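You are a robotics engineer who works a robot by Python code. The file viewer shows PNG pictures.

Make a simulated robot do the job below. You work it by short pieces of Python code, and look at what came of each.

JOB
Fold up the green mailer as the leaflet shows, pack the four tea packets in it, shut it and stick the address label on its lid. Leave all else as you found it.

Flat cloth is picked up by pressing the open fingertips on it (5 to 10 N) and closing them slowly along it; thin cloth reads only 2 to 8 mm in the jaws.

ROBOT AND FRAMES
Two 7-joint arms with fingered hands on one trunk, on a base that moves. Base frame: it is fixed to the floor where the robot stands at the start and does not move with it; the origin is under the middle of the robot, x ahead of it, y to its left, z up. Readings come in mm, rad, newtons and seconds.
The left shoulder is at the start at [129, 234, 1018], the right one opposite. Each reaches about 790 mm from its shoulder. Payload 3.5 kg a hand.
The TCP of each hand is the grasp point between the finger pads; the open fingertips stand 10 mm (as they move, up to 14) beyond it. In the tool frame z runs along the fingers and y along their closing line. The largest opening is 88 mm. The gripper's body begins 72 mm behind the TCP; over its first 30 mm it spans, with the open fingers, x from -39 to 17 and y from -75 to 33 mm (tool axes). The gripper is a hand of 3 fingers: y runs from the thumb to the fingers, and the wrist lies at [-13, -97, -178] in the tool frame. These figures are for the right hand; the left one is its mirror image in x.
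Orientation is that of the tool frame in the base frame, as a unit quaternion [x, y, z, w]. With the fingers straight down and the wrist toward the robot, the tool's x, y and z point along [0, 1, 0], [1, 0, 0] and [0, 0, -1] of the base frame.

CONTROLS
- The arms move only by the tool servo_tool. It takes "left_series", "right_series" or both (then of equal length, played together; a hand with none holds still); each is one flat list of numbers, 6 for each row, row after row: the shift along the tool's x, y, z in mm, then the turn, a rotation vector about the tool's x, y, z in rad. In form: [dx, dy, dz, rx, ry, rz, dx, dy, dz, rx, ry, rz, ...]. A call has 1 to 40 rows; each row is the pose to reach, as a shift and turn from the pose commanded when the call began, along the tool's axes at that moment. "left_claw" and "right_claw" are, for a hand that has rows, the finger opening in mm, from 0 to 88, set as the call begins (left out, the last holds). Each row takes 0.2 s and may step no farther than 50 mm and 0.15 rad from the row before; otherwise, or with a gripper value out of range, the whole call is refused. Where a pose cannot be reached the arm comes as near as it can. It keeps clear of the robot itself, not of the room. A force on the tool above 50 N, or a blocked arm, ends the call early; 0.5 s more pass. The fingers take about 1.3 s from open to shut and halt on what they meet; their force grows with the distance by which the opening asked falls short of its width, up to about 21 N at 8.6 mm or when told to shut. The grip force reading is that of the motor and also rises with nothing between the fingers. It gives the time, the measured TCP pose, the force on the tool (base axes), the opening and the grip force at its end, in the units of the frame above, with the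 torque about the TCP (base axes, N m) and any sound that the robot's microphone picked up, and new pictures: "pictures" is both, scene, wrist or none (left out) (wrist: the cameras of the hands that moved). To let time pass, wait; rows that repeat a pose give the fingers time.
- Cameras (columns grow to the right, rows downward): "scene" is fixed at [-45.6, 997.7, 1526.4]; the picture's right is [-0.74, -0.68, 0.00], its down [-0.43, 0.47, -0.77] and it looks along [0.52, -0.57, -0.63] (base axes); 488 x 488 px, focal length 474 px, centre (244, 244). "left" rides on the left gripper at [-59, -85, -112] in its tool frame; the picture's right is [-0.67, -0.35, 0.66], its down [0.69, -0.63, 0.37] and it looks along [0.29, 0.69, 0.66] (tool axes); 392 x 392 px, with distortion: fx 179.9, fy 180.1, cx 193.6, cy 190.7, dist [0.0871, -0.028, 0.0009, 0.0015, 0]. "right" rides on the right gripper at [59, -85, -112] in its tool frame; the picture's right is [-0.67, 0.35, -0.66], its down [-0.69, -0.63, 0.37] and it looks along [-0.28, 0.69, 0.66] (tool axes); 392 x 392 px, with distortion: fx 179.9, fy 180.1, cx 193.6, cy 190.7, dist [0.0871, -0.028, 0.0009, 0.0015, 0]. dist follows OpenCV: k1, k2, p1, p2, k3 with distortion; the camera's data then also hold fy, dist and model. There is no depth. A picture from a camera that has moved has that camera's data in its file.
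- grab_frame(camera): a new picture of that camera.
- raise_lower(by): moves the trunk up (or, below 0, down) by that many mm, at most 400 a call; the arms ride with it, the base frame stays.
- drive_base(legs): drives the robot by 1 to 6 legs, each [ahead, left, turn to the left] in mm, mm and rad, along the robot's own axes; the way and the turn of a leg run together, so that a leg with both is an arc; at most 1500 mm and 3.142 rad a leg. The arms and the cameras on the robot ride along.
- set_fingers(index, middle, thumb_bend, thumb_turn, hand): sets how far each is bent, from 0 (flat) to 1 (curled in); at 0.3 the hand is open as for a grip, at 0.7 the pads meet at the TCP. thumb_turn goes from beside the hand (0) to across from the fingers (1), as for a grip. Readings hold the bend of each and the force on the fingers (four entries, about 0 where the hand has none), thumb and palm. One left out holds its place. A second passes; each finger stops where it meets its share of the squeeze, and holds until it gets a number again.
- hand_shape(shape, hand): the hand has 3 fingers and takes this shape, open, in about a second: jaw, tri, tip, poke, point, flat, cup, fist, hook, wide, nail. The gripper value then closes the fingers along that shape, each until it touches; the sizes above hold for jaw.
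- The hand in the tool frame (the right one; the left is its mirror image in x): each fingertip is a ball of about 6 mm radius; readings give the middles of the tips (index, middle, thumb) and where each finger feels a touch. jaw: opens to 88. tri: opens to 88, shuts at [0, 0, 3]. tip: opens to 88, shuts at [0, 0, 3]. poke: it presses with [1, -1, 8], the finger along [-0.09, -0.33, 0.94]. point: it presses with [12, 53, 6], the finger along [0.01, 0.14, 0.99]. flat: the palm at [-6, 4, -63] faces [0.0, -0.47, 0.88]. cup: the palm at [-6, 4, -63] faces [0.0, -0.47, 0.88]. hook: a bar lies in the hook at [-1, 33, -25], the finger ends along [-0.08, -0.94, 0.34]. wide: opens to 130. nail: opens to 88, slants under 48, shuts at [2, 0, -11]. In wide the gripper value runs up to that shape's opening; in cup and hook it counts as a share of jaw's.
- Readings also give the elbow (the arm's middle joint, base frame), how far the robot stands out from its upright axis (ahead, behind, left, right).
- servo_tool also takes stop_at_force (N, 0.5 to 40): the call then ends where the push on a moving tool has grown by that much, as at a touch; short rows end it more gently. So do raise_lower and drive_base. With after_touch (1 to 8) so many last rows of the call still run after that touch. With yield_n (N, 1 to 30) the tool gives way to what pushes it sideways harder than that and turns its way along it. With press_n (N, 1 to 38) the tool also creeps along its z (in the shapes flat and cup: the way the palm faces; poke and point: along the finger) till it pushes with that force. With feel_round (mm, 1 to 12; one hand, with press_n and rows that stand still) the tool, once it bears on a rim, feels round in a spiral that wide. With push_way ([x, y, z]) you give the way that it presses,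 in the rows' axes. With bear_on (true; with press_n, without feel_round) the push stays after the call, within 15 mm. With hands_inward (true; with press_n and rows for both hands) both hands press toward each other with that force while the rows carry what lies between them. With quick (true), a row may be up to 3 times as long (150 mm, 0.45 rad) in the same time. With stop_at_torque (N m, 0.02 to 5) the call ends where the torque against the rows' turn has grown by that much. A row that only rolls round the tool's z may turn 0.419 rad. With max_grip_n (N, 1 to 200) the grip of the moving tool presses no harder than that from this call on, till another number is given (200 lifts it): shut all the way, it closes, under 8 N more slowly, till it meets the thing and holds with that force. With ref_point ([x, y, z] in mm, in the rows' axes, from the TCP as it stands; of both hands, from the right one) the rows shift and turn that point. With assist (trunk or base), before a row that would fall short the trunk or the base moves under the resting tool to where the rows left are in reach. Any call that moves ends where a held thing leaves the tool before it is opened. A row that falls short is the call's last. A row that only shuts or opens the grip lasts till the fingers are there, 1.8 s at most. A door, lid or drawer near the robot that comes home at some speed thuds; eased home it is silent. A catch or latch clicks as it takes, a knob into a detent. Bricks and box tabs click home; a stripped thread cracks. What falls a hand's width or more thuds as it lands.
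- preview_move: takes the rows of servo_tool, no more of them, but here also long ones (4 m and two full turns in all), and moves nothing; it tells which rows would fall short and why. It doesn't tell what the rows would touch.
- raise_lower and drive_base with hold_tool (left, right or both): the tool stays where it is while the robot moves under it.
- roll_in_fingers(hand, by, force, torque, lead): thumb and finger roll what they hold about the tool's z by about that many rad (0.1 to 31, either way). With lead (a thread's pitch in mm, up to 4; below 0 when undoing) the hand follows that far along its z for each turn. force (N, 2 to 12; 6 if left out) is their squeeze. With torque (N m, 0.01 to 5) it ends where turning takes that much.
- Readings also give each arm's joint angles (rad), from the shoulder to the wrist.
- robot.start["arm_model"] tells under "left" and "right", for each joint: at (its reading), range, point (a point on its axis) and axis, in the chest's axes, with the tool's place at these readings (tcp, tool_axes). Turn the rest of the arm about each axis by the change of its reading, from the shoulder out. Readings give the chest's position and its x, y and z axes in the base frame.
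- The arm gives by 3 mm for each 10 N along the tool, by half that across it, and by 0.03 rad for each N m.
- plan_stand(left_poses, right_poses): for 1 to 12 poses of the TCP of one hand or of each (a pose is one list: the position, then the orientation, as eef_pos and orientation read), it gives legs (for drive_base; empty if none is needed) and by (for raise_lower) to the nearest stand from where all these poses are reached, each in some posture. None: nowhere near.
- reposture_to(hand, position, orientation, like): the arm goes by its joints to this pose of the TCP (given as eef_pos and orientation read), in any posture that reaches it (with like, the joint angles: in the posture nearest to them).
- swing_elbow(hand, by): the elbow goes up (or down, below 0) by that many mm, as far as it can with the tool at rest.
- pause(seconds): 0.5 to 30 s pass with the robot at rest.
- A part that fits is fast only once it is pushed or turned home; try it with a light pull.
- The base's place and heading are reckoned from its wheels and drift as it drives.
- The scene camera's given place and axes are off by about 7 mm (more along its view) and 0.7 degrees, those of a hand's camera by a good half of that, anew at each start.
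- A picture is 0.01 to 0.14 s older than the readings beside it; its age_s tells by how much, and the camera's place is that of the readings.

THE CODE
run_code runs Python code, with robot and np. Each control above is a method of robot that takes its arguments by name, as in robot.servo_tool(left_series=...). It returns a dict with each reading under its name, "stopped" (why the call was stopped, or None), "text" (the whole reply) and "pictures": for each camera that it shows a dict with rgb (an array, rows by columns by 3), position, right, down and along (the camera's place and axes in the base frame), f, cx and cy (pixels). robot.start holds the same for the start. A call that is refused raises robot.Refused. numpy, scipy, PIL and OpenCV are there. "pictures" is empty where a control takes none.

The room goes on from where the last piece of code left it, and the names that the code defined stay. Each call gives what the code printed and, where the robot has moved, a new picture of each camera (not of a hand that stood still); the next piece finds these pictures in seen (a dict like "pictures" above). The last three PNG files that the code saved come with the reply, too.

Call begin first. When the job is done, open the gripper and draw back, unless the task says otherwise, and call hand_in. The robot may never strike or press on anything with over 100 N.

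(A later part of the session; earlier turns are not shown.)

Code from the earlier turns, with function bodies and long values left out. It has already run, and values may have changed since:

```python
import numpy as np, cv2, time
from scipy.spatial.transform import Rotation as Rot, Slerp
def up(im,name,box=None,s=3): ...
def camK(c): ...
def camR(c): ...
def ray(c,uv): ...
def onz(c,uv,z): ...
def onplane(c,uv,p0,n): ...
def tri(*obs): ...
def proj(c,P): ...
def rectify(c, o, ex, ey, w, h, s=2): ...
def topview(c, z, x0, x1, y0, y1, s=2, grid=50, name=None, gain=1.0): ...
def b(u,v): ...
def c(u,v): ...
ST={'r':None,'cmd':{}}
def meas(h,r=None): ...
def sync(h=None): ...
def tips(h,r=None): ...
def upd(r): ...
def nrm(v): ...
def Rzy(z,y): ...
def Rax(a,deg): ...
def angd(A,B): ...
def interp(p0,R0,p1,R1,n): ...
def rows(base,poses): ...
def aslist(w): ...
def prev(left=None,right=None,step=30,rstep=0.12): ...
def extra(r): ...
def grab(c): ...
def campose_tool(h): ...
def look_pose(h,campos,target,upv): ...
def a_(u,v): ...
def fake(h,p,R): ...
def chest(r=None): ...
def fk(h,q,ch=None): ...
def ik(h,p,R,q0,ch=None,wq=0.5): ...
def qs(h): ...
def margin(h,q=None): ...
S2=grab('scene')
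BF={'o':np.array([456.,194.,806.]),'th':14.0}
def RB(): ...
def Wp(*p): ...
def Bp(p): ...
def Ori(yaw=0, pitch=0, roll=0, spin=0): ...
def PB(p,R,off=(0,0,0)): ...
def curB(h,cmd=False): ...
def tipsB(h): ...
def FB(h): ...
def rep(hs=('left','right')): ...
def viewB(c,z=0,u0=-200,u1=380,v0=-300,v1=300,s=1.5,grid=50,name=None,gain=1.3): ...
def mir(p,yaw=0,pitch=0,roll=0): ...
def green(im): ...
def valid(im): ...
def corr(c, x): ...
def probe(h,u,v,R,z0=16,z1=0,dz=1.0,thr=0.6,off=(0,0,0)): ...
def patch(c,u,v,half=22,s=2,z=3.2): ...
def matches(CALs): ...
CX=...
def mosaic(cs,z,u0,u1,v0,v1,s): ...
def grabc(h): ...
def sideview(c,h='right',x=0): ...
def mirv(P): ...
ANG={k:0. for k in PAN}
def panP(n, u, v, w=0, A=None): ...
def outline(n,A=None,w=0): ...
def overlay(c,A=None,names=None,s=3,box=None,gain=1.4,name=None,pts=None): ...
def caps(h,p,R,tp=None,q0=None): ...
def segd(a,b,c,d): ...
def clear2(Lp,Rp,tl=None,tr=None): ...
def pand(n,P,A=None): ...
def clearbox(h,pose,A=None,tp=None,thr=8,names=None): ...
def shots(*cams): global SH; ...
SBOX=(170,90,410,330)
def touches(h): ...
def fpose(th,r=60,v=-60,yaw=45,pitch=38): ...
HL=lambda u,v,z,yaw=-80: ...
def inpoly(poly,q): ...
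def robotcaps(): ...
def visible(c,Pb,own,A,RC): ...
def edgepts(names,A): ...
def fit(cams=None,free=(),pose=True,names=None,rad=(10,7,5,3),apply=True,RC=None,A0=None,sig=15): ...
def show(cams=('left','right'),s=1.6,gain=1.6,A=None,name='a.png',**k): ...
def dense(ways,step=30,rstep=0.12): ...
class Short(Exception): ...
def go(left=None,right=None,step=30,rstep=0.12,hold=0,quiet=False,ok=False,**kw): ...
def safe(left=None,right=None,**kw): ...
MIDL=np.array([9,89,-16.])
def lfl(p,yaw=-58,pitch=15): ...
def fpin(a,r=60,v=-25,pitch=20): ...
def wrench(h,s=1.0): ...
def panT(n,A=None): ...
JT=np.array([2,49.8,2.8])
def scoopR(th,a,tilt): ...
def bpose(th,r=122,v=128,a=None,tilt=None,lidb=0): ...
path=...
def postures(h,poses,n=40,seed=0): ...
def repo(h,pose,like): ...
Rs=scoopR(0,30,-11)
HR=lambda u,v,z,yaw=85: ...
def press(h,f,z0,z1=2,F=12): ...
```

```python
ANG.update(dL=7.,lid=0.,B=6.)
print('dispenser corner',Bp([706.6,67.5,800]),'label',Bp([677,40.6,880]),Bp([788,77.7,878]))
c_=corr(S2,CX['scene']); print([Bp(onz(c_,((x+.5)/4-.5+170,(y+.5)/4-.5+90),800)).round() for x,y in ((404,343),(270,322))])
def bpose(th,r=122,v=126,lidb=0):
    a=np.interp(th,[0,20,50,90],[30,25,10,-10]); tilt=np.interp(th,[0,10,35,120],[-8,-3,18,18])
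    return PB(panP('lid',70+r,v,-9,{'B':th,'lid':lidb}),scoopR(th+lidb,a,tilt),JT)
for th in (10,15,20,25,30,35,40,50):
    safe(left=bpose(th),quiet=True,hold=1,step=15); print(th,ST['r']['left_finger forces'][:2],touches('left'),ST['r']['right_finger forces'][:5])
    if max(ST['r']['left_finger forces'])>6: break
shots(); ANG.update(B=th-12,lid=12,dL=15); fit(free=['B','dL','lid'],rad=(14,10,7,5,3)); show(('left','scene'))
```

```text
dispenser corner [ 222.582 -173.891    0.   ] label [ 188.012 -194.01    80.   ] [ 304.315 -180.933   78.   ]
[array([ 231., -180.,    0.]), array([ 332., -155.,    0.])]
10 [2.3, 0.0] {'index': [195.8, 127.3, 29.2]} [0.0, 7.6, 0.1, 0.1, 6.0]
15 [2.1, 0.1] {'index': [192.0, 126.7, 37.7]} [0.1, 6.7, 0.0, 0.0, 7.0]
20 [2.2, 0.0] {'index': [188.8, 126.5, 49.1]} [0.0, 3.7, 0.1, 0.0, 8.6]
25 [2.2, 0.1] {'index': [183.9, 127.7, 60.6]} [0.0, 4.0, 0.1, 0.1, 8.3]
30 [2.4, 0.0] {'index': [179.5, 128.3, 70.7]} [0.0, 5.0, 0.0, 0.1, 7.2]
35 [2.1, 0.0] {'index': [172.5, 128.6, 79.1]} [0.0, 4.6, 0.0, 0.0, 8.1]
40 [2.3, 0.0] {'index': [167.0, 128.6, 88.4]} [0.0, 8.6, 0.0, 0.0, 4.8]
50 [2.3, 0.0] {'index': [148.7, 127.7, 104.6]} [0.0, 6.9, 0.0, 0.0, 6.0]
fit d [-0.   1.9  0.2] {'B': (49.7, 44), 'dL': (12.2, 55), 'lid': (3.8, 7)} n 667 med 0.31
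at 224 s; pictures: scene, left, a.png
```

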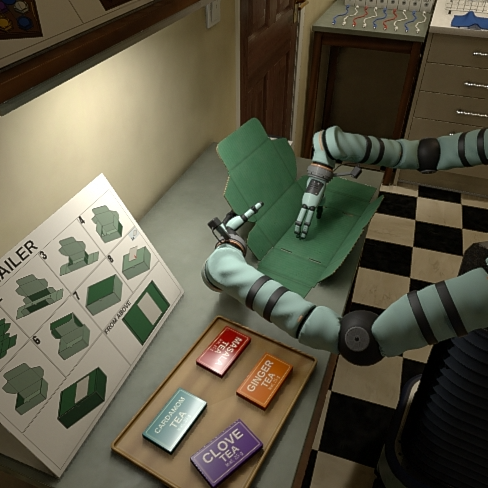

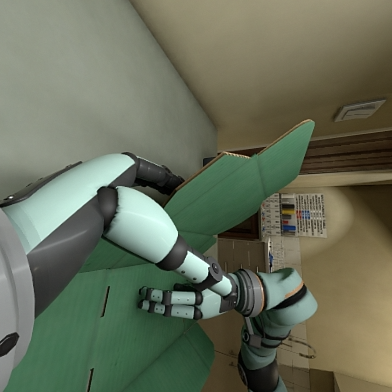

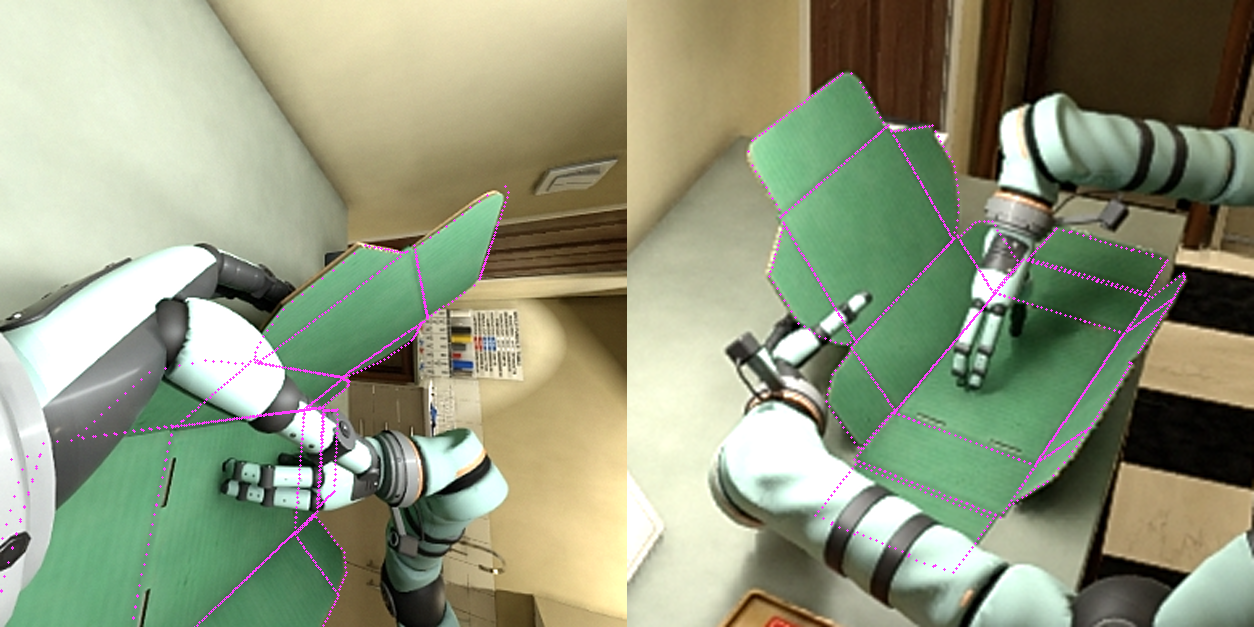

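```python
for th in (60,70,80,70,62):
    safe(left=bpose(th),quiet=True,hold=1,step=15); print(th,ST['r']['left_finger forces'][:2],touches('left'),ST['r']['right_finger forces'][:5])
HR2=lambda u,v,z: PB((u,v,z),Ori(88,1.5,-22))
A_=dict(ANG,B=117,lid=6,dL=14)
print(clearbox('right',HR2(-22,0,11),A_,thr=15),clear2(bpose(117),HR2(-22,0,11)),clearbox('left',bpose(117),A_,thr=15))
safe(right=[HR(25,-5,30),HR2(-22,0,35),HR2(-22,0,20)],right_claw=88,quiet=True)
press('right',lambda z:HR2(-22,0,z),15,F=14)
shots(); ANG.update(B=60,lid=0,dL=3); fit(free=['B','dL','lid','F'],rad=(14,10,7,5,3)); show(('left','scene'))
```

```text
60 [1.5, 0.0] {'index': [132.2, 125.4, 116.3]} [0.1, 6.3, 0.0, 0.0, 6.4]
70 [1.9, 0.0] {'index': [111.8, 126.4, 126.4]} [0.0, 5.4, 0.0, 0.1, 8.2]
80 [1.8, 0.0] {'index': [88.9, 126.0, 132.6]} [0.0, 5.5, 0.0, 0.0, 7.8]
70 [1.4, 0.0] {'index': [107.5, 127.1, 127.0]} [0.0, 5.3, 0.0, 0.0, 7.8]
62 [1.1, 0.0] {'index': [124.9, 128.7, 119.2]} [0.1, 5.3, 0.0, 0.0, 7.8]
[('wrist', 'lid', 8), ('wrist', 'tuck', 5), ('wrist', 'dR', 12), ('thumb', 'base', -2), ('index', 'base', -2), ('middle', 'base', 2)] ([(97, 'index', 'middle'), (99, 'index', 'palm')], 'low', [(-20, 'fore'), (31, 'fore')], 'ik', np.float64(0.0), np.float64(0.0), 'jm', 0.61, 0.65) [('index', 'dL', -2), ('middle', 'dL', 7)]
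R [-20.8   2.   12. ] err [1.2 2.  6. ] 0.011 F [ 1.6  1.6 16.7] w 75.4 ff [10.8, 0.0, 0.0, 0.1, 5.5, 0.1] jm 0.62 tips [[-21.0, 44.0, 8.0], [-9.0, 51.0, 15.0], [-22.0, -46.0, 10.0]]
fit d [-7.6 -3.6 -1. ] {'B': (40.8, 4), 'dL': (10.5, 21), 'lid': (27.8, 4), 'F': (59.3, 38)} n 359 med 0.60
at 241 s; pictures: scene, right, left, a.png
```

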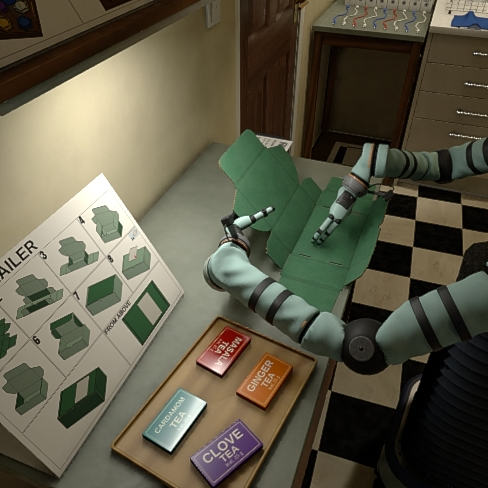

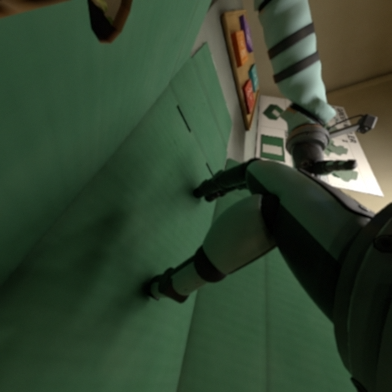

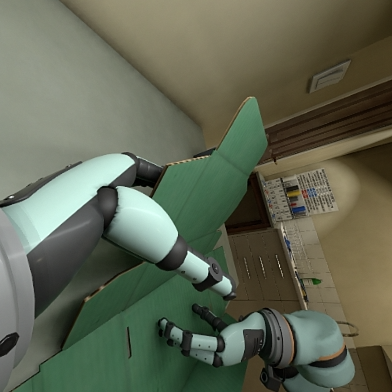

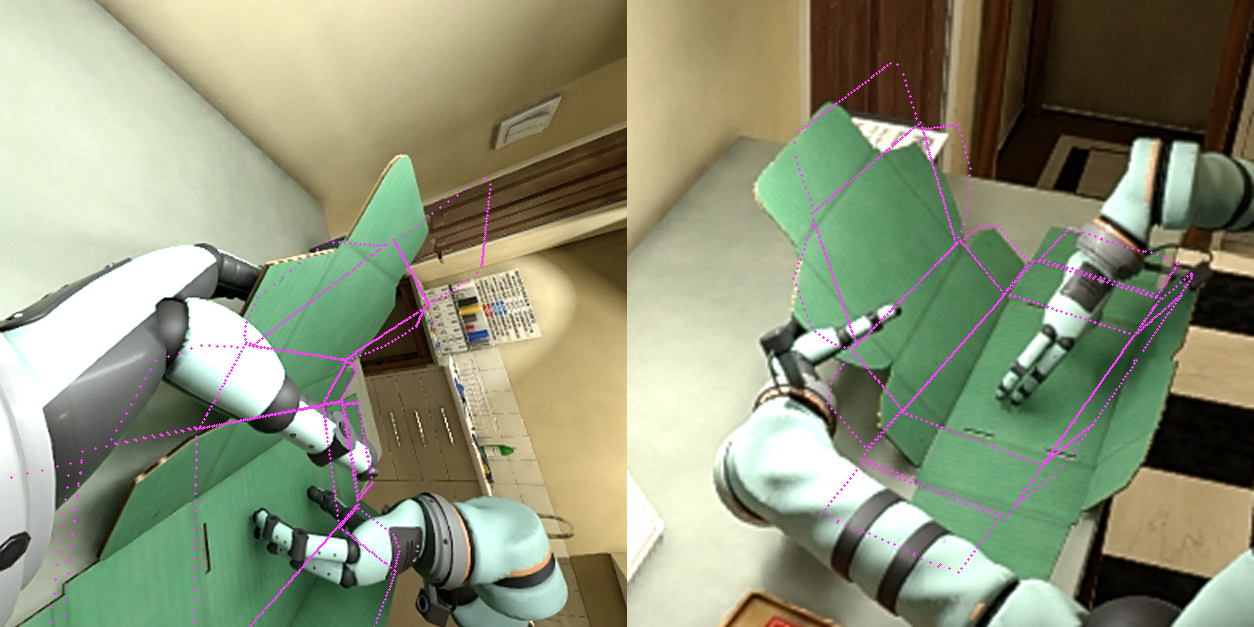

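```python
def spx(x,y,s=1.6*392/240,x0=627): return ((x-x0+.5)/s-.5+SBOX[0],(y+.5)/s-.5+SBOX[1])
def wpx(x,y,s=1.6,x0=0): return ((x-x0+.5)/s-.5,(y+.5)/s-.5)
def setpose(pairs):
    A=np.array([m for m,w in pairs],float); B=np.array([w[:2] for m,w in pairs],float)
    a,b=A-A.mean(0),B-B.mean(0); th=np.arctan2((a[:,0]*b[:,1]-a[:,1]*b[:,0]).sum(),(a*b).sum())
    R2=np.array([[np.cos(th),-np.sin(th)],[np.sin(th),np.cos(th)]]); t=B.mean(0)-R2@A.mean(0)
    BF['o']=np.r_[t,800.]; BF['th']=np.degrees(th); print(BF,'res',np.linalg.norm(A@R2.T+t-B,axis=1).round(1))
print(BF)
setpose([((36,107),onz(SH['scene'],spx(979,433),803)),((-36,107),onz(SH['scene'],spx(1062,453),803)),((70,113),onz(SH['scene'],spx(919,467),803)),((36,107),onz(SH['left'],wpx(206,548),803)),((70,-113),onz(SH['scene'],spx(1023,262),803))])
ANG.update(B=50,lid=0,dL=3,F=55); fit(free=['B','dL','lid','F'],rad=(14,10,7,5,3));fit(free=['B','dL','lid','F']); show(('left','scene')); rep()
```

```text
{'o': array([445.463, 187.774, 800.   ]), 'th': np.float64(11.262230980328562)}
{'o': array([426.23 , 172.306, 800.   ]), 'th': np.float64(20.92638062977539)} res [ 2.7  3.5 60.   3.5 66.9]
fit d [-1.6  2.7 -0.5] {'B': (46.3, 71), 'dL': (2.7, 39), 'lid': (-1.2, 8), 'F': (55.1, 86)} n 713 med 0.33
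fit d [0.1 0.1 0. ] {'B': (46.5, 69), 'dL': (2.6, 39), 'lid': (-1.4, 8), 'F': (54.8, 88)} n 705 med 0.31
L [148.6 137.5 128.8] err [ 1.3  1.  -0.2] 0.004 F [-0.2  0.6  0.8] w 88.2 ff [0.2, 0.1, 0.1, 0.0, 0.0, 0.1] jm 0.36 tips [[190.0, 114.0, 112.0], [182.0, 113.0, 101.0], [108.0, 158.0, 150.0]]
R [12.8 12.3 12. ] err [1.4 1.8 6. ] 0.011 F [ 1.8  1.4 16.7] w 75.4 ff [10.8, 0.0, 0.0, 0.1, 5.5, 0.1] jm 0.62 tips [[19.0, 54.0, 8.0], [31.0, 59.0, 15.0], [4.0, -35.0, 10.0]]
at 241 s; pictures: a.png
```

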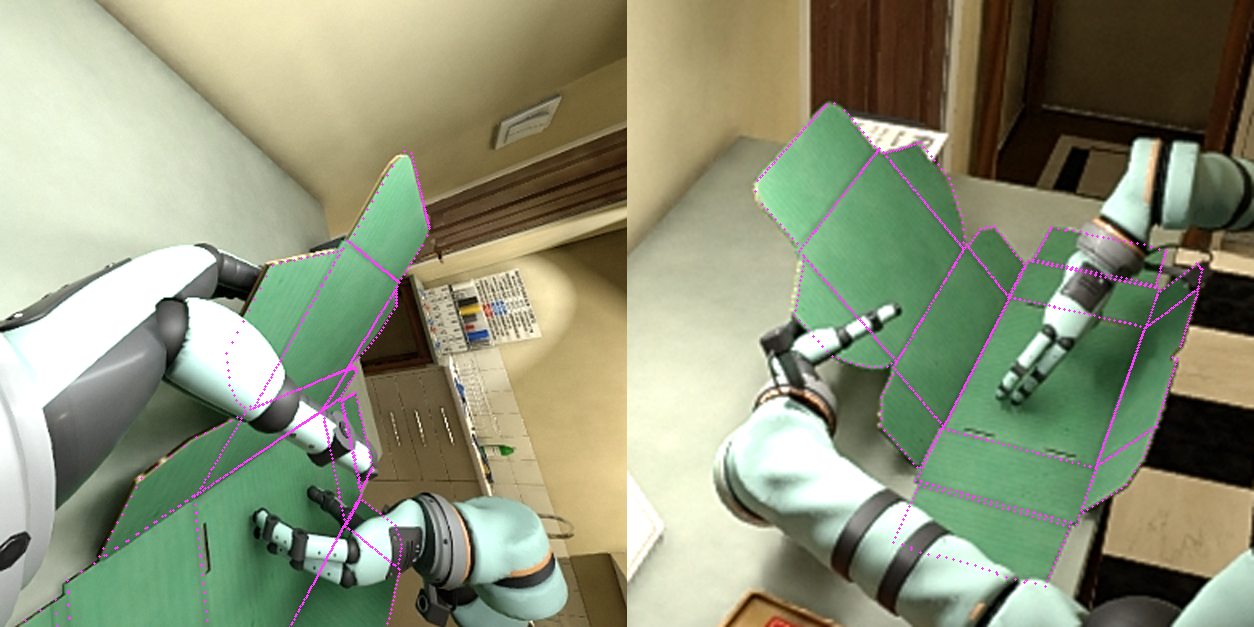

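```python
safe(left=bpose(41,r=128),quiet=True,hold=1,step=15); print(ST['r']['left_finger forces'])
HR2=lambda u,v,z: PB((u,v,z),Ori(88,1.5,-25))
p_,R_=curB('right',True)
safe(right=[PB(p_+[0,0,18],R_),HR2(-26,10,24),HR2(-26,10,17)],right_claw=88,quiet=True)
shots(); fit(free=['B','dL','lid','F'])
print(clearbox('right',HR2(-26,10,11),dict(ANG,B=117,lid=6,dL=14),thr=12))
press('right',lambda z:HR2(-26,10,z),14,F=15)
for th in (50,65,80,90,100,108):
    safe(left=bpose(th),quiet=True,hold=1,step=15); print(th,ST['r']['left_finger forces'][:2],touches('left'),ST['r']['right_finger forces'][:5])
shots(); ANG.update(B=th,lid=4,dL=12); fit(free=['B','dL','lid','F'],rad=(14,10,7,5,3)); show(('left','scene'))
```

```text
[0.0, 0.0, 0.0, 0.0, 0.0, 0.0]
fit d [-1.9  1.6  0. ] {'B': (41.1, 60), 'dL': (2.6, 47), 'lid': (0.0, 6), 'F': (56.3, 151)} n 715 med 0.34
[('thumb', 'base', -2), ('index', 'base', -3), ('middle', 'base', 3)]
R [-26.5  12.3  13. ] err [-0.5  2.3  6. ] 0.010 F [ 1.1  2.9 16.8] w 76.4 ff [10.3, 0.0, 0.0, 0.0, 6.4, 0.0] jm 0.49 tips [[-27.0, 55.0, 9.0], [-15.0, 61.0, 16.0], [-27.0, -35.0, 11.0]]
50 [0.3, 0.1] {} [11.3, 0.1, 0.0, 0.0, 5.8]
65 [1.1, 0.1] {'index': [126.6, 140.4, 119.3]} [11.4, 0.0, 0.0, 0.0, 5.6]
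80 [0.2, 1.0] {'index': [97.4, 126.0, 128.9], 'middle': [94.8, 126.8, 115.0]} [11.7, 0.0, 0.0, 0.1, 5.2]
90 [1.0, 0.8] {'index': [73.4, 124.8, 133.9], 'middle': [73.6, 126.1, 120.0]} [12.0, 0.0, 0.0, 0.0, 4.0]
100 [0.7, 0.7] {'index': [52.3, 127.2, 129.9], 'middle': [54.3, 127.2, 116.0]} [11.3, 0.1, 0.0, 0.0, 5.0]
108 [1.4, 0.1] {'index': [27.5, 124.3, 125.2]} [11.4, 0.0, 0.0, 0.0, 4.4]
fit d [ 2.6 -3.5  0.1] {'B': (107.8, 45), 'dL': (8.5, 70), 'lid': (2.9, 7), 'F': (54.8, 201)} n 788 med 0.44
at 261 s; pictures: scene, right, left, a.png
```

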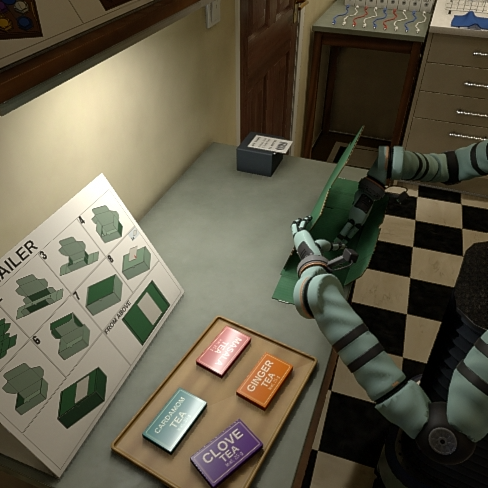

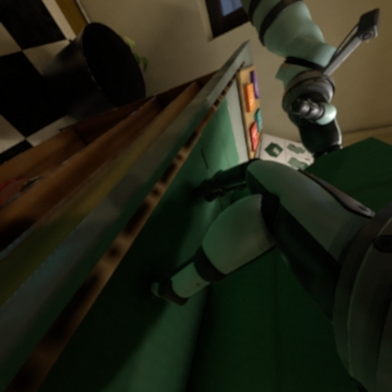

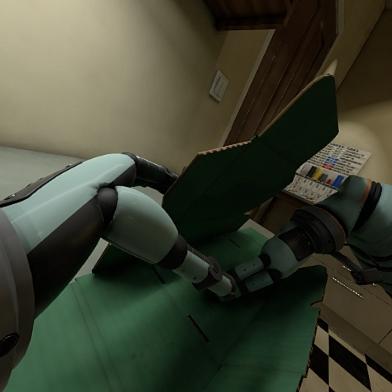

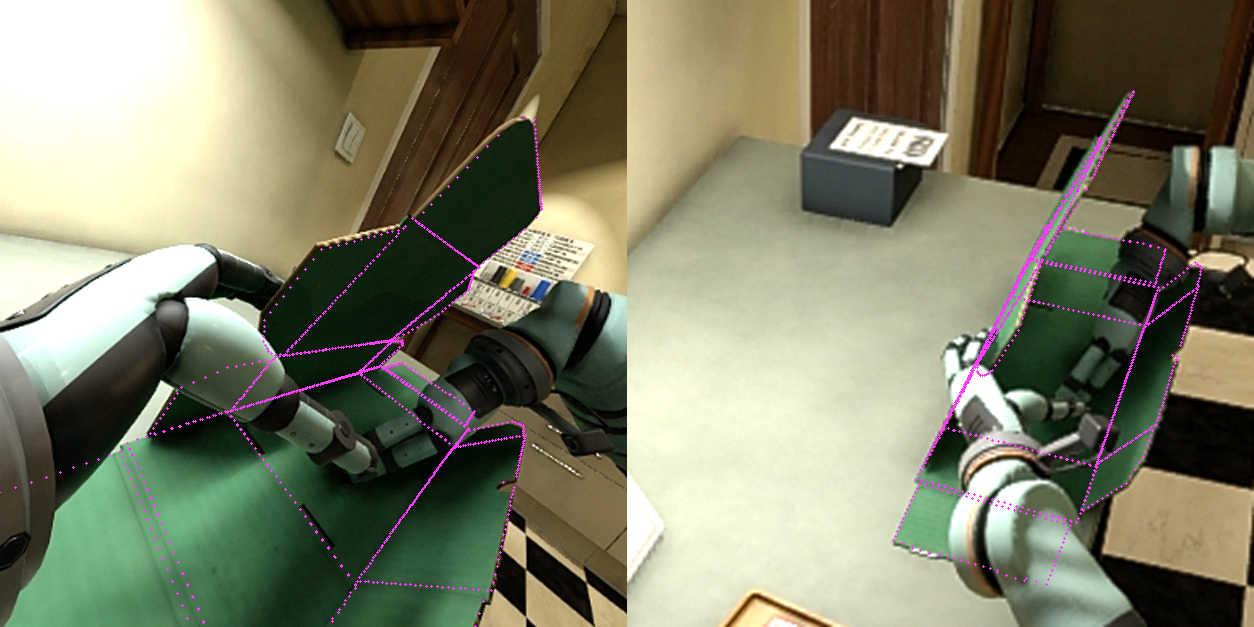

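```python
def armB(h):
    pts=fk(h,qs(h))[2]; return Bp(pts[3]).round(),Bp(pts[5]).round()
print(armB('left'))
for th in (113,117):
    safe(left=bpose(th),quiet=True,hold=3,step=15); print(th,ST['r']['left_finger forces'][:2],ST['r']['right_finger forces'][:5],armB('left'))
for th in (105,95,90,85,80,72):
    safe(left=bpose(th),quiet=True,hold=1,step=15); print(th,ST['r']['left_finger forces'][:2])
upd(robot.pause(seconds=3))
shots(); ANG.update(B=85,lid=0,dL=3); fit(free=['B','dL','lid','F'],rad=(14,10,7,5,3)); show(('left','scene'))
```

```text
(array([-295.,  468.,   32.]), array([-52., 345., 124.]))
113 [1.1, 0.1] [11.2, 0.0, 0.0, 0.0, 5.3] (array([-307.,  458.,   21.]), array([-61., 341., 113.]))
117 [0.7, 0.1] [11.7, 0.0, 0.0, 0.0, 4.6] (array([-317.,  451.,   14.]), array([-68., 341., 105.]))
105 [0.6, 0.0]
95 [0.2, 0.1]
90 [0.3, 0.0]
85 [0.1, 0.0]
80 [0.1, 0.0]
72 [0.0, 0.0]
fit d [-2.1  0.1 -0.2] {'B': (83.6, 53), 'dL': (3.0, 42), 'lid': (0.7, 8), 'F': (55.8, 154)} n 709 med 0.33
at 275 s; pictures: scene, left, a.png
```

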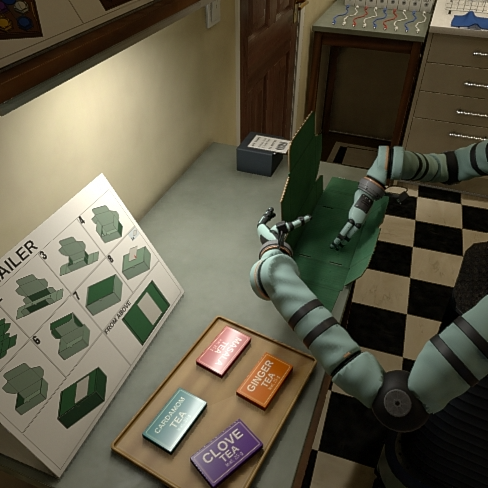

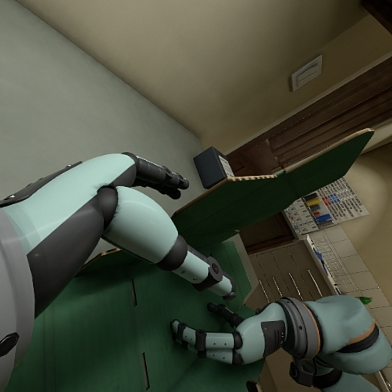

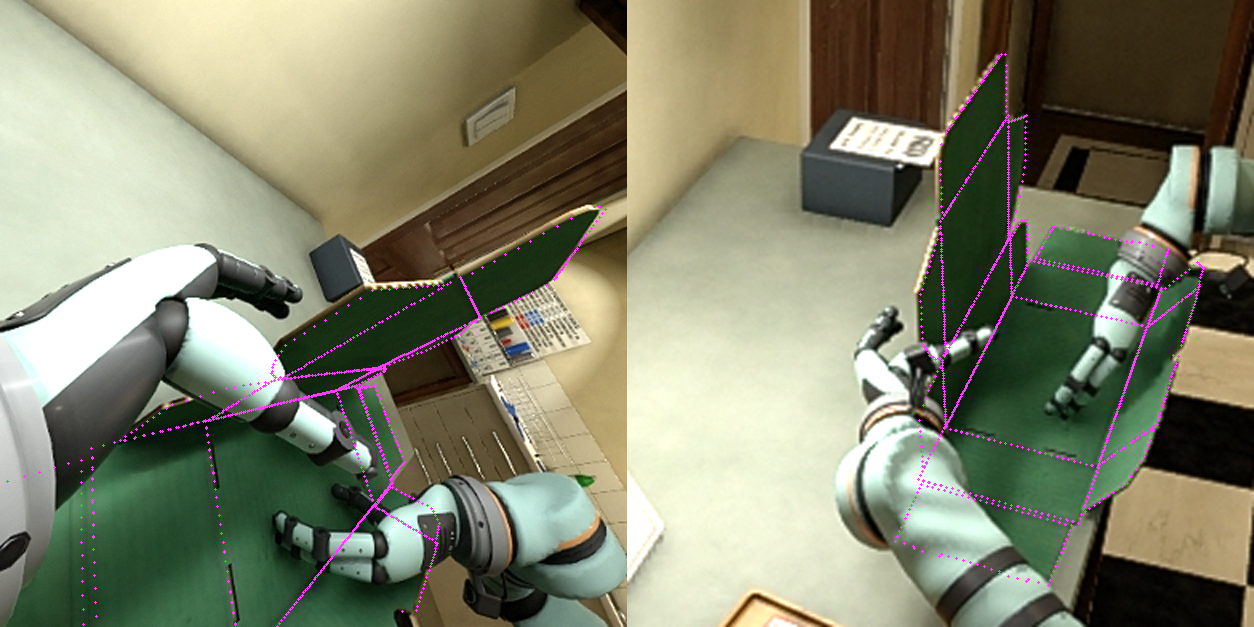

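```python
safe(left=[bpose(t) for t in (85,95,105,114,122)],quiet=True,hold=10,step=15); print(ST['r']['left_finger forces'][:2],ST['r']['right_finger forces'],armB('left'))
safe(left=[bpose(t) for t in (110,100,90,78)],quiet=True,hold=1,step=15); print(ST['r']['left_finger forces'][:2])
for k in range(2):
    upd(robot.pause(seconds=2+k*15)); shots(); ANG.update(B=88); fit(free=['B','dL','lid','F'])
```

```text
[2.7, 0.1] [11.6, 0.1, 0.0, 0.0, 4.7, 0.0] (array([-330.,  442.,    5.]), array([-76., 341.,  92.]))
[0.0, 0.1]
fit d [0.1 0.1 0. ] {'B': (89.5, 45), 'dL': (2.9, 42), 'lid': (1.4, 8), 'F': (55.7, 160)} n 704 med 0.37
fit d [-0.  -0.2 -0. ] {'B': (89.2, 41), 'dL': (2.9, 42), 'lid': (1.7, 8), 'F': (55.8, 161)} n 704 med 0.38
at 304 s; pictures: scene, left
```

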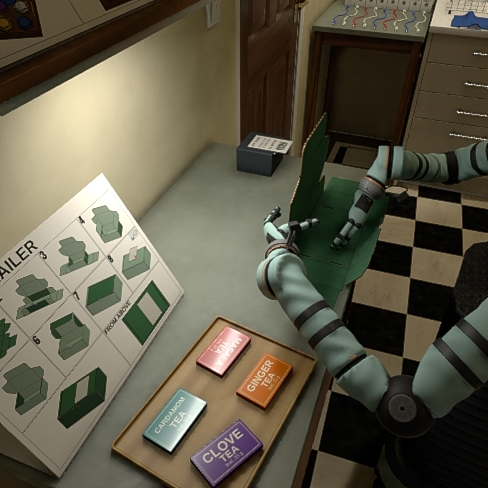

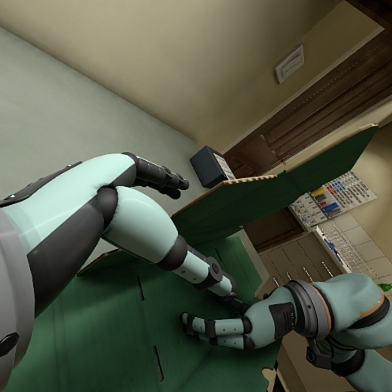

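```python
THL=np.array([0.4,-50.4,1.2])
Rt=scoopR(90,-10,-15)
safe(left=[PB((45,175,150),scoopR(85,-10,0),THL),PB((48,150,152),Rt,THL)],quiet=True)
print(clearbox('left',ST['cmd']['left']))
for u in (62,75,88):
    safe(left=PB((u,150,152),Rt,THL),quiet=True,hold=2); print(u,ST['r']['left_finger forces'],touches('left'))
safe(left=[PB((48,150,152),Rt,THL),PB((10,215,165),Rt,THL)],quiet=True,step=20)
shots(); ANG.update(B=87); fit(free=['B','dL','lid','F','dR']); print(panP('dL',200,166),panP('dR',200,-166)); show(('left','scene'))
```

```text
[]
62 [0.0, 0.2, 0.1, 0.1, 0.0, 0.0] {}
75 [0.1, 0.0, 0.0, 0.0, 0.1, 0.0] {}
88 [0.0, 0.0, 0.0, 0.0, 0.0, 0.1] {}
fit d [-0.5  3.8 -0.2] {'B': (81.2, 87), 'dL': (3.1, 24), 'lid': (10.3, 3), 'F': (56.0, 136), 'dR': (9.8, 39)} n 607 med 0.44
[ 76.222 165.908 132.029] [  68.741 -165.066  131.825]
at 312 s; pictures: scene, left, a.png
```

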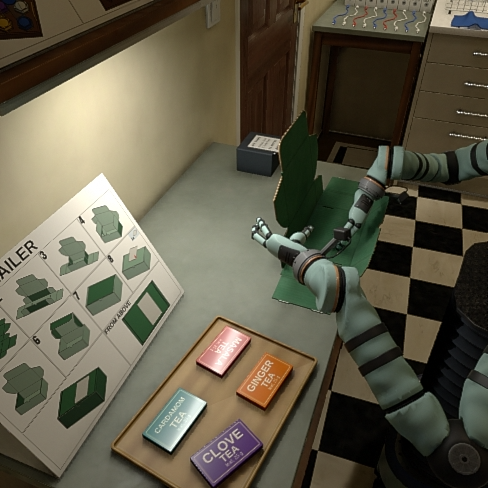

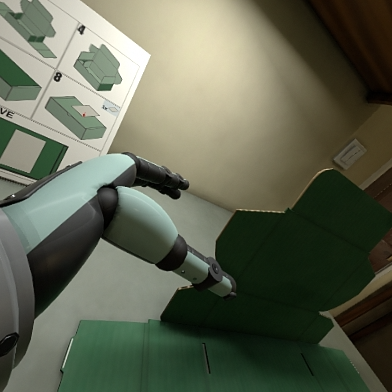

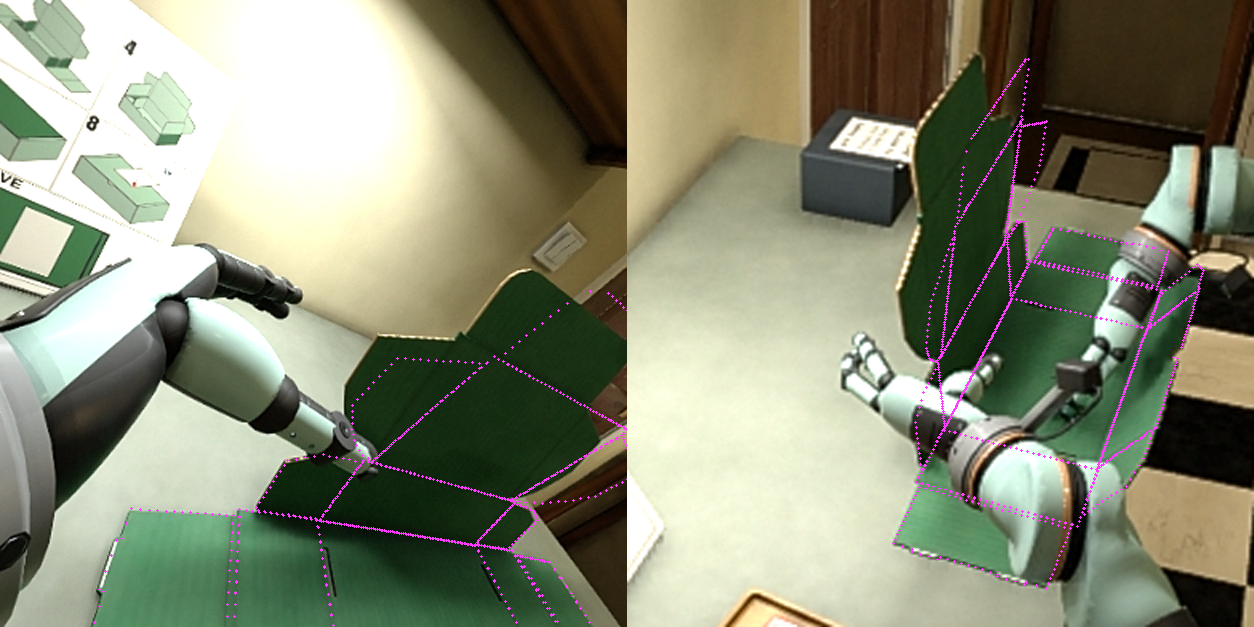

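```python
ANG.update(B=79,lid=1,dR=0,dL=3); fit(free=['B','dL','lid','F','dR'],rad=(14,10,7,5,3))
safe(left=[PB((10,260,190),Rt,THL),PB((20,230,190),Ori(-70,10))],quiet=True); print(qs('left'),armB('left'))
safe(right=[HR2(-26,10,30),PB((0,-10,60),Ori(88,1.5,-10))],quiet=True,right_claw=88)
upd(robot.raise_lower(by=90)); sync(); print([Bp(fk(h,qs(h))[2][1]).round() for h in ('left','right')],ST['r']['trunk travel left (down, up)'])
upd(robot.hand_shape(shape='flat',hand='left'))
HR3=lambda u,v,z: PB((u,v,z),Ori(88,1.5,-8))
def fl(th,r=60,v=35,w=-9): return PB(panP('F',-70-r,v,w,{'F':th}),Ori(np.interp(th,[50,120],[-60,-50]),np.interp(th,[50,120],[32,15])),MIDL)
for th in (52,90,122): print(clear2(fl(th),HR3(12,-20,11)),clearbox('left',fl(th),dict(ANG,F=th)),clearbox('right',HR3(12,-20,11),dict(ANG,F=th)))
WL=[PB((-60,120,190),Ori(-70,10),MIDL),PB((-135,60,110),Ori(-70,20),MIDL),fl(52,w=-25)]
print(prev(left=WL+[fl(t) for t in (55,75,90,105,122)]),prev(right=HR3(12,-20,11)))
```

```text
fit d [-0.   0.2  0. ] {'B': (81.6, 85), 'dL': (0.5, 63), 'lid': (-2.9, 8), 'F': (56.0, 137), 'dR': (-2.2, 72)} n 743 med 0.40
[ 0.904  1.257 -0.216  1.953  2.222 -1.489  0.11 ] (array([-202.,  533.,  222.]), array([-17., 354., 351.]))
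[array([-412.,  294.,  372.]), array([-462., -178.,  375.])] [-247.0, 208.0]
([(100, 'middle', 'index'), (105, 'middle', 'palm')], 'low', [(14, 'cam'), (44, 'thenar')], 'ik', np.float64(0.0), np.float64(0.0), 'jm', 0.43, 0.93) [('middle', 'F', 1)] [('thumb', 'base', -1), ('index', 'base', -2), ('middle', 'base', 0)]
([(65, 'middle', 'index'), (68, 'middle', 'palm')], 'low', [(46, 'fore'), (44, 'thenar')], 'ik', np.float64(0.0), np.float64(0.0), 'jm', 0.32, 0.93) [('middle', 'F', -1)] [('thumb', 'base', -1), ('index', 'base', -2), ('middle', 'base', 0)]
([(36, 'middle', 'index'), (43, 'middle', 'palm')], 'low', [(66, 'fore'), (44, 'thenar')], 'ik', np.float64(0.0), np.float64(0.0), 'jm', 0.34, 0.93) [('middle', 'F', -3)] [('thumb', 'base', -1), ('index', 'base', -2), ('middle', 'base', 0)]
every row is in reach
left fingertips at the last pose, as now bent (base frame): [[346.0, 182.0, 861.0], [363.0, 195.0, 858.0], [297.0, 174.0, 871.0]] every row is in reach
right fingertips at the last pose, as now bent (base frame): [[420.0, 207.0, 811.0], [432.0, 212.0, 812.0], [455.0, 114.0, 810.0]]
at 322 s; pictures: scene, right, left
```

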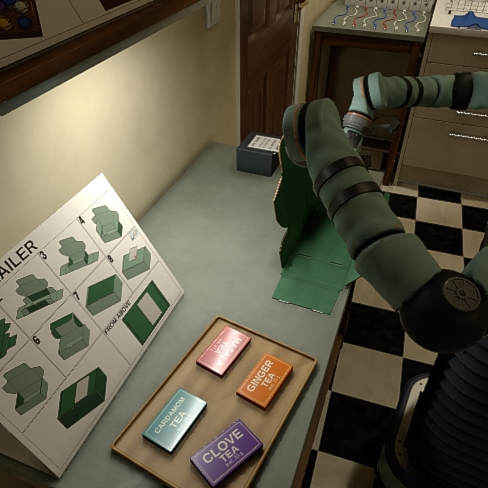

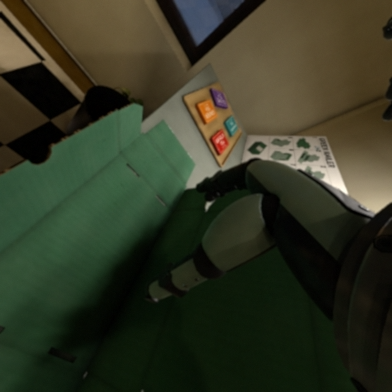

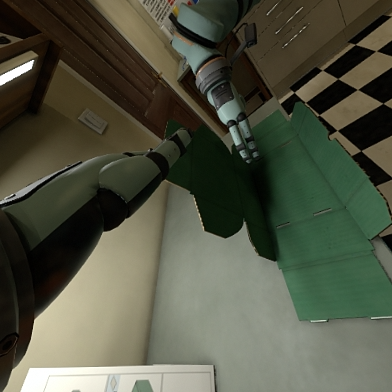

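```python
safe(right=HR3(12,-20,18),quiet=True); press('right',lambda z:HR3(12,-20,z),13,F=15)
safe(left=WL,quiet=True)
for th in (60,75,90,105,115,122):
    safe(left=fl(th),quiet=True,hold=1,step=15); print(th,ST['r']['left_finger forces'][:2],touches('left'),ST['r']['right_finger forces'][:5])
shots(); ANG.update(F=118); fit(free=['B','F'],rad=(14,10,7,5,3))
safe(left=[fl(t) for t in (110,95,80,70)],quiet=True,hold=1,step=15); upd(robot.pause(seconds=2))
shots(); ANG.update(F=88); fit(free=['B','F'],rad=(14,10,7,5,3)); show(('right','scene'))
```

```text
R [ 12.9 -17.9   8.3] err [0.9 2.1 5.3] 0.018 F [-2.2 -2.3 10.1] w 85.6 ff [0.5, 8.0, 0.1, 0.1, 1.4, 0.0] jm 0.93 tips [[10.0, 31.0, 7.0], [24.0, 32.0, 9.0], [10.0, -72.0, 8.0]]
60 [0.0, 0.8] {'middle': [-102.1, 31.8, 56.3]} [0.6, 6.6, 0.0, 0.1, 1.8]
75 [0.0, 2.0] {'middle': [-90.6, 31.6, 61.6]} [0.2, 7.3, 0.1, 0.0, 1.3]
90 [0.1, 2.7] {'middle': [-73.2, 34.4, 68.2]} [0.6, 7.0, 0.1, 0.1, 1.1]
105 [0.0, 3.0] {'middle': [-57.9, 34.6, 68.1]} [0.3, 7.7, 0.1, 0.0, 1.3]
115 [0.0, 3.0] {'middle': [-46.4, 32.6, 67.9]} [0.3, 7.7, 0.0, 0.0, 1.3]
122 [0.0, 2.8] {'middle': [-40.9, 33.8, 64.4]} [0.7, 6.2, 0.0, 0.0, 1.1]
fit d [ 3.9 -0.2 -0. ] {'B': (82.5, 52), 'F': (112.5, 199)} n 816 med 0.37
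fit d [-1.1 -0.8 -0.1] {'B': (82.0, 55), 'F': (77.9, 175)} n 829 med 0.40
at 344 s; pictures: scene, right, left, a.png
```

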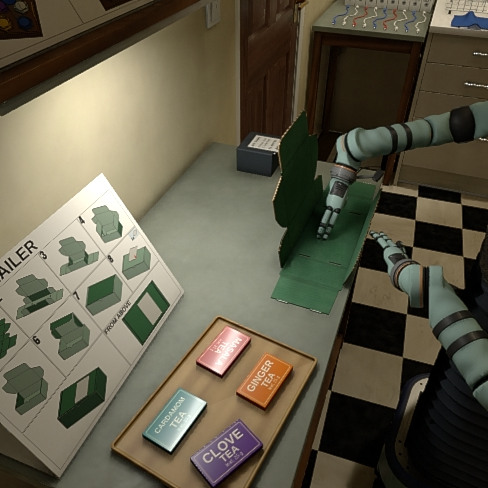

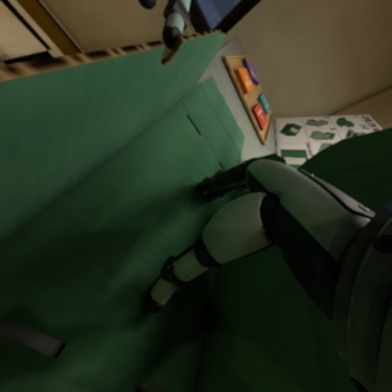

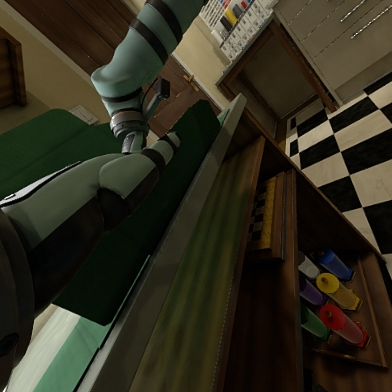

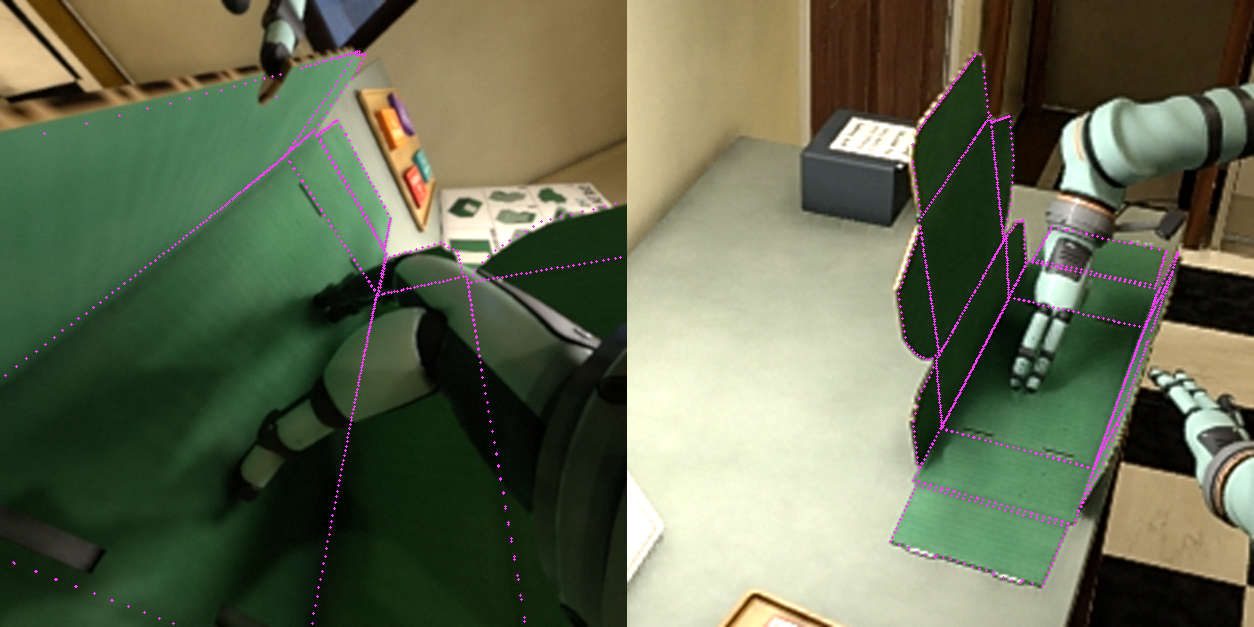

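```python
print(clear2(fl(133,v=45),ST['cmd']['right']),clearbox('right',ST['cmd']['right'],dict(ANG,F=128)))
safe(left=[fl(t,r=58,v=45) for t in (78,90,105,118,127,133)],quiet=True,hold=4,step=15); print(ST['r']['left_finger forces'][:2],touches('left'),ST['r']['right_finger forces'][:5])
shots(); ANG.update(F=126); fit(free=['B','F'],rad=(14,10,7,5,3))
safe(left=[fl(t,r=58,v=45) for t in (120,105,90,75)],quiet=True,hold=1,step=15); upd(robot.pause(seconds=2))
shots(); ANG.update(F=88); fit(free=['B','F'],rad=(14,10,7,5,3))
```

```text
([(29, 'middle', 'index'), (36, 'middle', 'palm')], 'low', [(56, 'fore'), (37, 'thenar')], 'ik', np.float64(0.0), np.float64(0.0), 'jm', 0.39, 0.91) [('thumb', 'base', -6), ('index', 'base', -8), ('middle', 'base', -8)]
[0.0, 3.5] {'middle': [-34.3, 42.1, 57.7]} [0.0, 7.9, 0.0, 0.1, 0.5]
fit d [ 1.5 -0.2  0. ] {'B': (82.5, 53), 'F': (124.9, 202)} n 839 med 0.41
fit d [1.7 0.2 0.2] {'B': (82.9, 48), 'F': (85.8, 206)} n 822 med 0.47
at 350 s; pictures: scene, left
```

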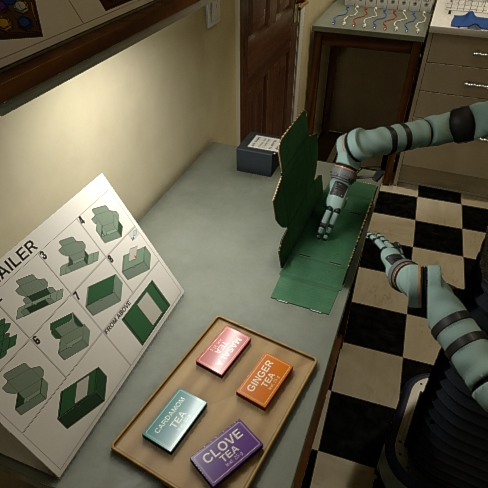

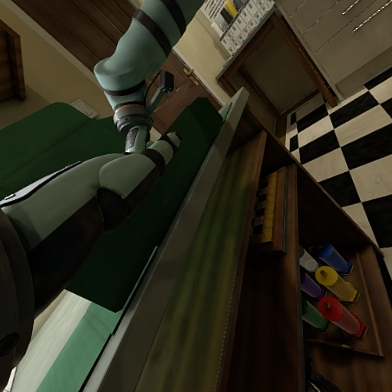

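```python
safe(left=[PB((-130,120,110),Ori(-70,20),MIDL),PB((-90,190,120),Ori(-80,15),MIDL)],quiet=True)
upd(robot.hand_shape(shape='point',hand='left')); upd(robot.pause(seconds=0.7))
PT={'left':np.array(ST['r']['left_fingertips'][0])}; print(ST['r']['left_fingertips'],ST['r']['left_bend'])
def epose(h,w,a,rho=48,hh=22,off=-9.5,wall=88,pitch=25):
    s=1 if h=='left' else -1; n='e'+w+('L' if s>0 else 'R')
    p=panP(n,(70+hh)*(1 if w=='B' else -1),s*(110.5+rho),off,{w:wall,n:a})
    yaw=np.interp(a,[0,130],[-72,-100] if w=='F' else [-100,-80])
    return PB(p,Ori(s*yaw,pitch),PT[h])
for w in 'FB':
    for a in (0,45,90,130):
        A_=dict(ANG,F=88,B=88); A_['e'+w+'L']=a
        if w=='B': A_['eFL']=88
        print(w,a,clear2(epose('left',w,a),ST['cmd']['right']),clearbox('left',epose('left',w,a),A_))
print(prev(left=[epose('left','F',-5,off=-20,hh=60)]+[epose('left','F',a) for a in (-5,30,60,90,130)]))
```

```text
[[-10.6, 48.9, 1.9], [8.6, -5.1, -49.4], [-15.0, 26.1, -22.3]] [0.29, 1.0, 0.98, 0.87]
F 0 ([(138, 'index', 'index'), (146, 'index', 'middle')], 'low', [(40, 'thenar'), (38, 'thenar')], 'ik', np.float64(0.0), np.float64(0.0), 'jm', 0.65, 0.91) [('index', 'eFL', -2)]
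F 45 ([(115, 'index', 'index'), (121, 'index', 'middle')], 'low', [(42, 'thenar'), (38, 'thenar')], 'ik', np.float64(0.0), np.float64(0.0), 'jm', 0.65, 0.91) [('index', 'eFL', -2)]
F 90 ([(80, 'index', 'index'), (85, 'index', 'middle')], 'low', [(42, 'thenar'), (38, 'thenar')], 'ik', np.float64(0.0), np.float64(0.0), 'jm', 0.55, 0.91) [('index', 'eFL', -2)]
F 130 ([(52, 'index', 'index'), (59, 'index', 'middle')], 'low', [(42, 'thenar'), (38, 'thenar')], 'ik', np.float64(0.0), np.float64(0.0), 'jm', 0.49, 0.91) [('index', 'eFL', -2)]
B 0 ([(128, 'index', 'middle'), (135, 'index', 'index')], 'low', [(40, 'thenar'), (38, 'thenar')], 'ik', np.float64(11.5), np.float64(0.0), 'jm', 0.16, 0.91) [('index', 'eBL', -2)]
B 45 ([(109, 'index', 'middle'), (113, 'index', 'index')], 'low', [(42, 'thenar'), (38, 'thenar')], 'ik', np.float64(0.0), np.float64(0.0), 'jm', 0.42, 0.91) [('index', 'eBL', -1)]
B 90 ([(77, 'index', 'middle'), (78, 'index', 'index')], 'low', [(42, 'thenar'), (38, 'thenar')], 'ik', np.float64(0.0), np.float64(0.0), 'jm', 0.57, 0.91) [('index', 'eBL', -2)]
B 130 ([(46, 'index', 'middle'), (50, 'index', 'index')], 'low', [(42, 'thenar'), (38, 'thenar')], 'ik', np.float64(0.0), np.float64(0.0), 'jm', 0.72, 0.91) [('index', 'eBL', -2)]
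every row is in reach
left fingertips at the last pose, as now bent (base frame): [[369.0, 250.0, 829.0], [374.0, 323.0, 852.0], [359.0, 279.0, 841.0]]
at 355 s; pictures: scene, left
```

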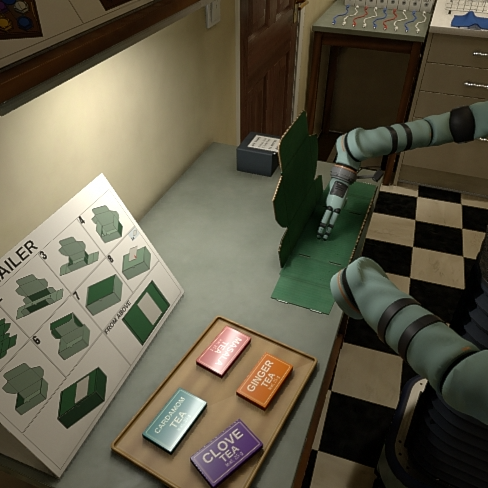

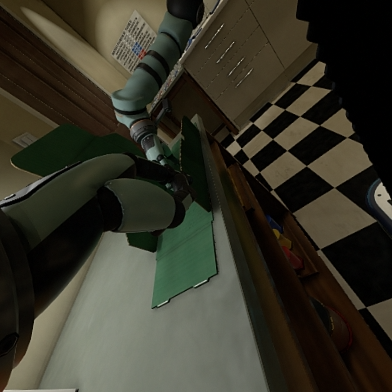

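```python
def fold_ear(h,w,amax=132,a0=-6,back=(115,100,85,68),wall=88):
    n='e'+w+('L' if h=='left' else 'R'); o='right' if h=='left' else 'left'
    for a in [x for x in (a0,15,35,55,75,95,115) if a0<=x<amax]+[amax]:
        safe(**{h:epose(h,w,a,wall=wall)},quiet=True,hold=1 if a<amax else 3,step=12); print(a,ST['r'][h+'_finger forces'][:5],touches(h))
        if max(ST['r'][h+'_finger forces'][:2])>6: raise Short('force')
    shots(); ANG[n]=amax-5; ANG[w]=88; fit(free=['B','F',n],rad=(14,10,7,5,3))
    safe(**{h:[epose(h,w,a,wall=wall) for a in back]},quiet=True,hold=1,step=12); upd(robot.pause(seconds=1))
    shots(); ANG[n]=88; fit(free=['B','F',n],rad=(14,10,7,5,3))
safe(left=[epose('left','F',-8,off=-25,hh=70),epose('left','F',-8,off=-14)],quiet=True)
fold_ear('left','F'); show(('left','right','scene'),s=1.3)
```

```text
-6 [0.0, 0.0, 0.0, 0.0, 0.0] {}
15 [1.1, 0.0, 0.1, 0.1, 0.0] {'index': [-65.8, 155.0, 29.2]}
35 [1.2, 0.1, 0.0, 0.0, 0.1] {'index': [-49.7, 148.8, 32.2]}
55 [1.2, 0.1, 0.0, 0.0, 0.1] {'index': [-34.9, 138.6, 30.1]}
75 [1.0, 0.0, 0.0, 0.0, 0.0] {'index': [-25.8, 124.3, 32.1]}
95 [0.7, 0.0, 0.0, 0.1, 0.0] {'index': [-21.0, 107.7, 32.1]}
115 [0.9, 0.0, 0.0, 0.0, 0.1] {'index': [-30.9, 94.2, 28.7]}
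132 [0.8, 0.1, 0.0, 0.0, 0.0] {'index': [-34.6, 81.1, 29.0]}
fit d [-0.4 -1.3  0.5] {'B': (83.0, 55), 'F': (89.1, 203), 'eFL': (136.2, 96)} n 692 med 0.50
fit d [-1.5  1.2 -0.9] {'B': (82.3, 55), 'F': (81.6, 207), 'eFL': (88.8, 113)} n 862 med 0.36
at 371 s; pictures: scene, right, left, a.png
```

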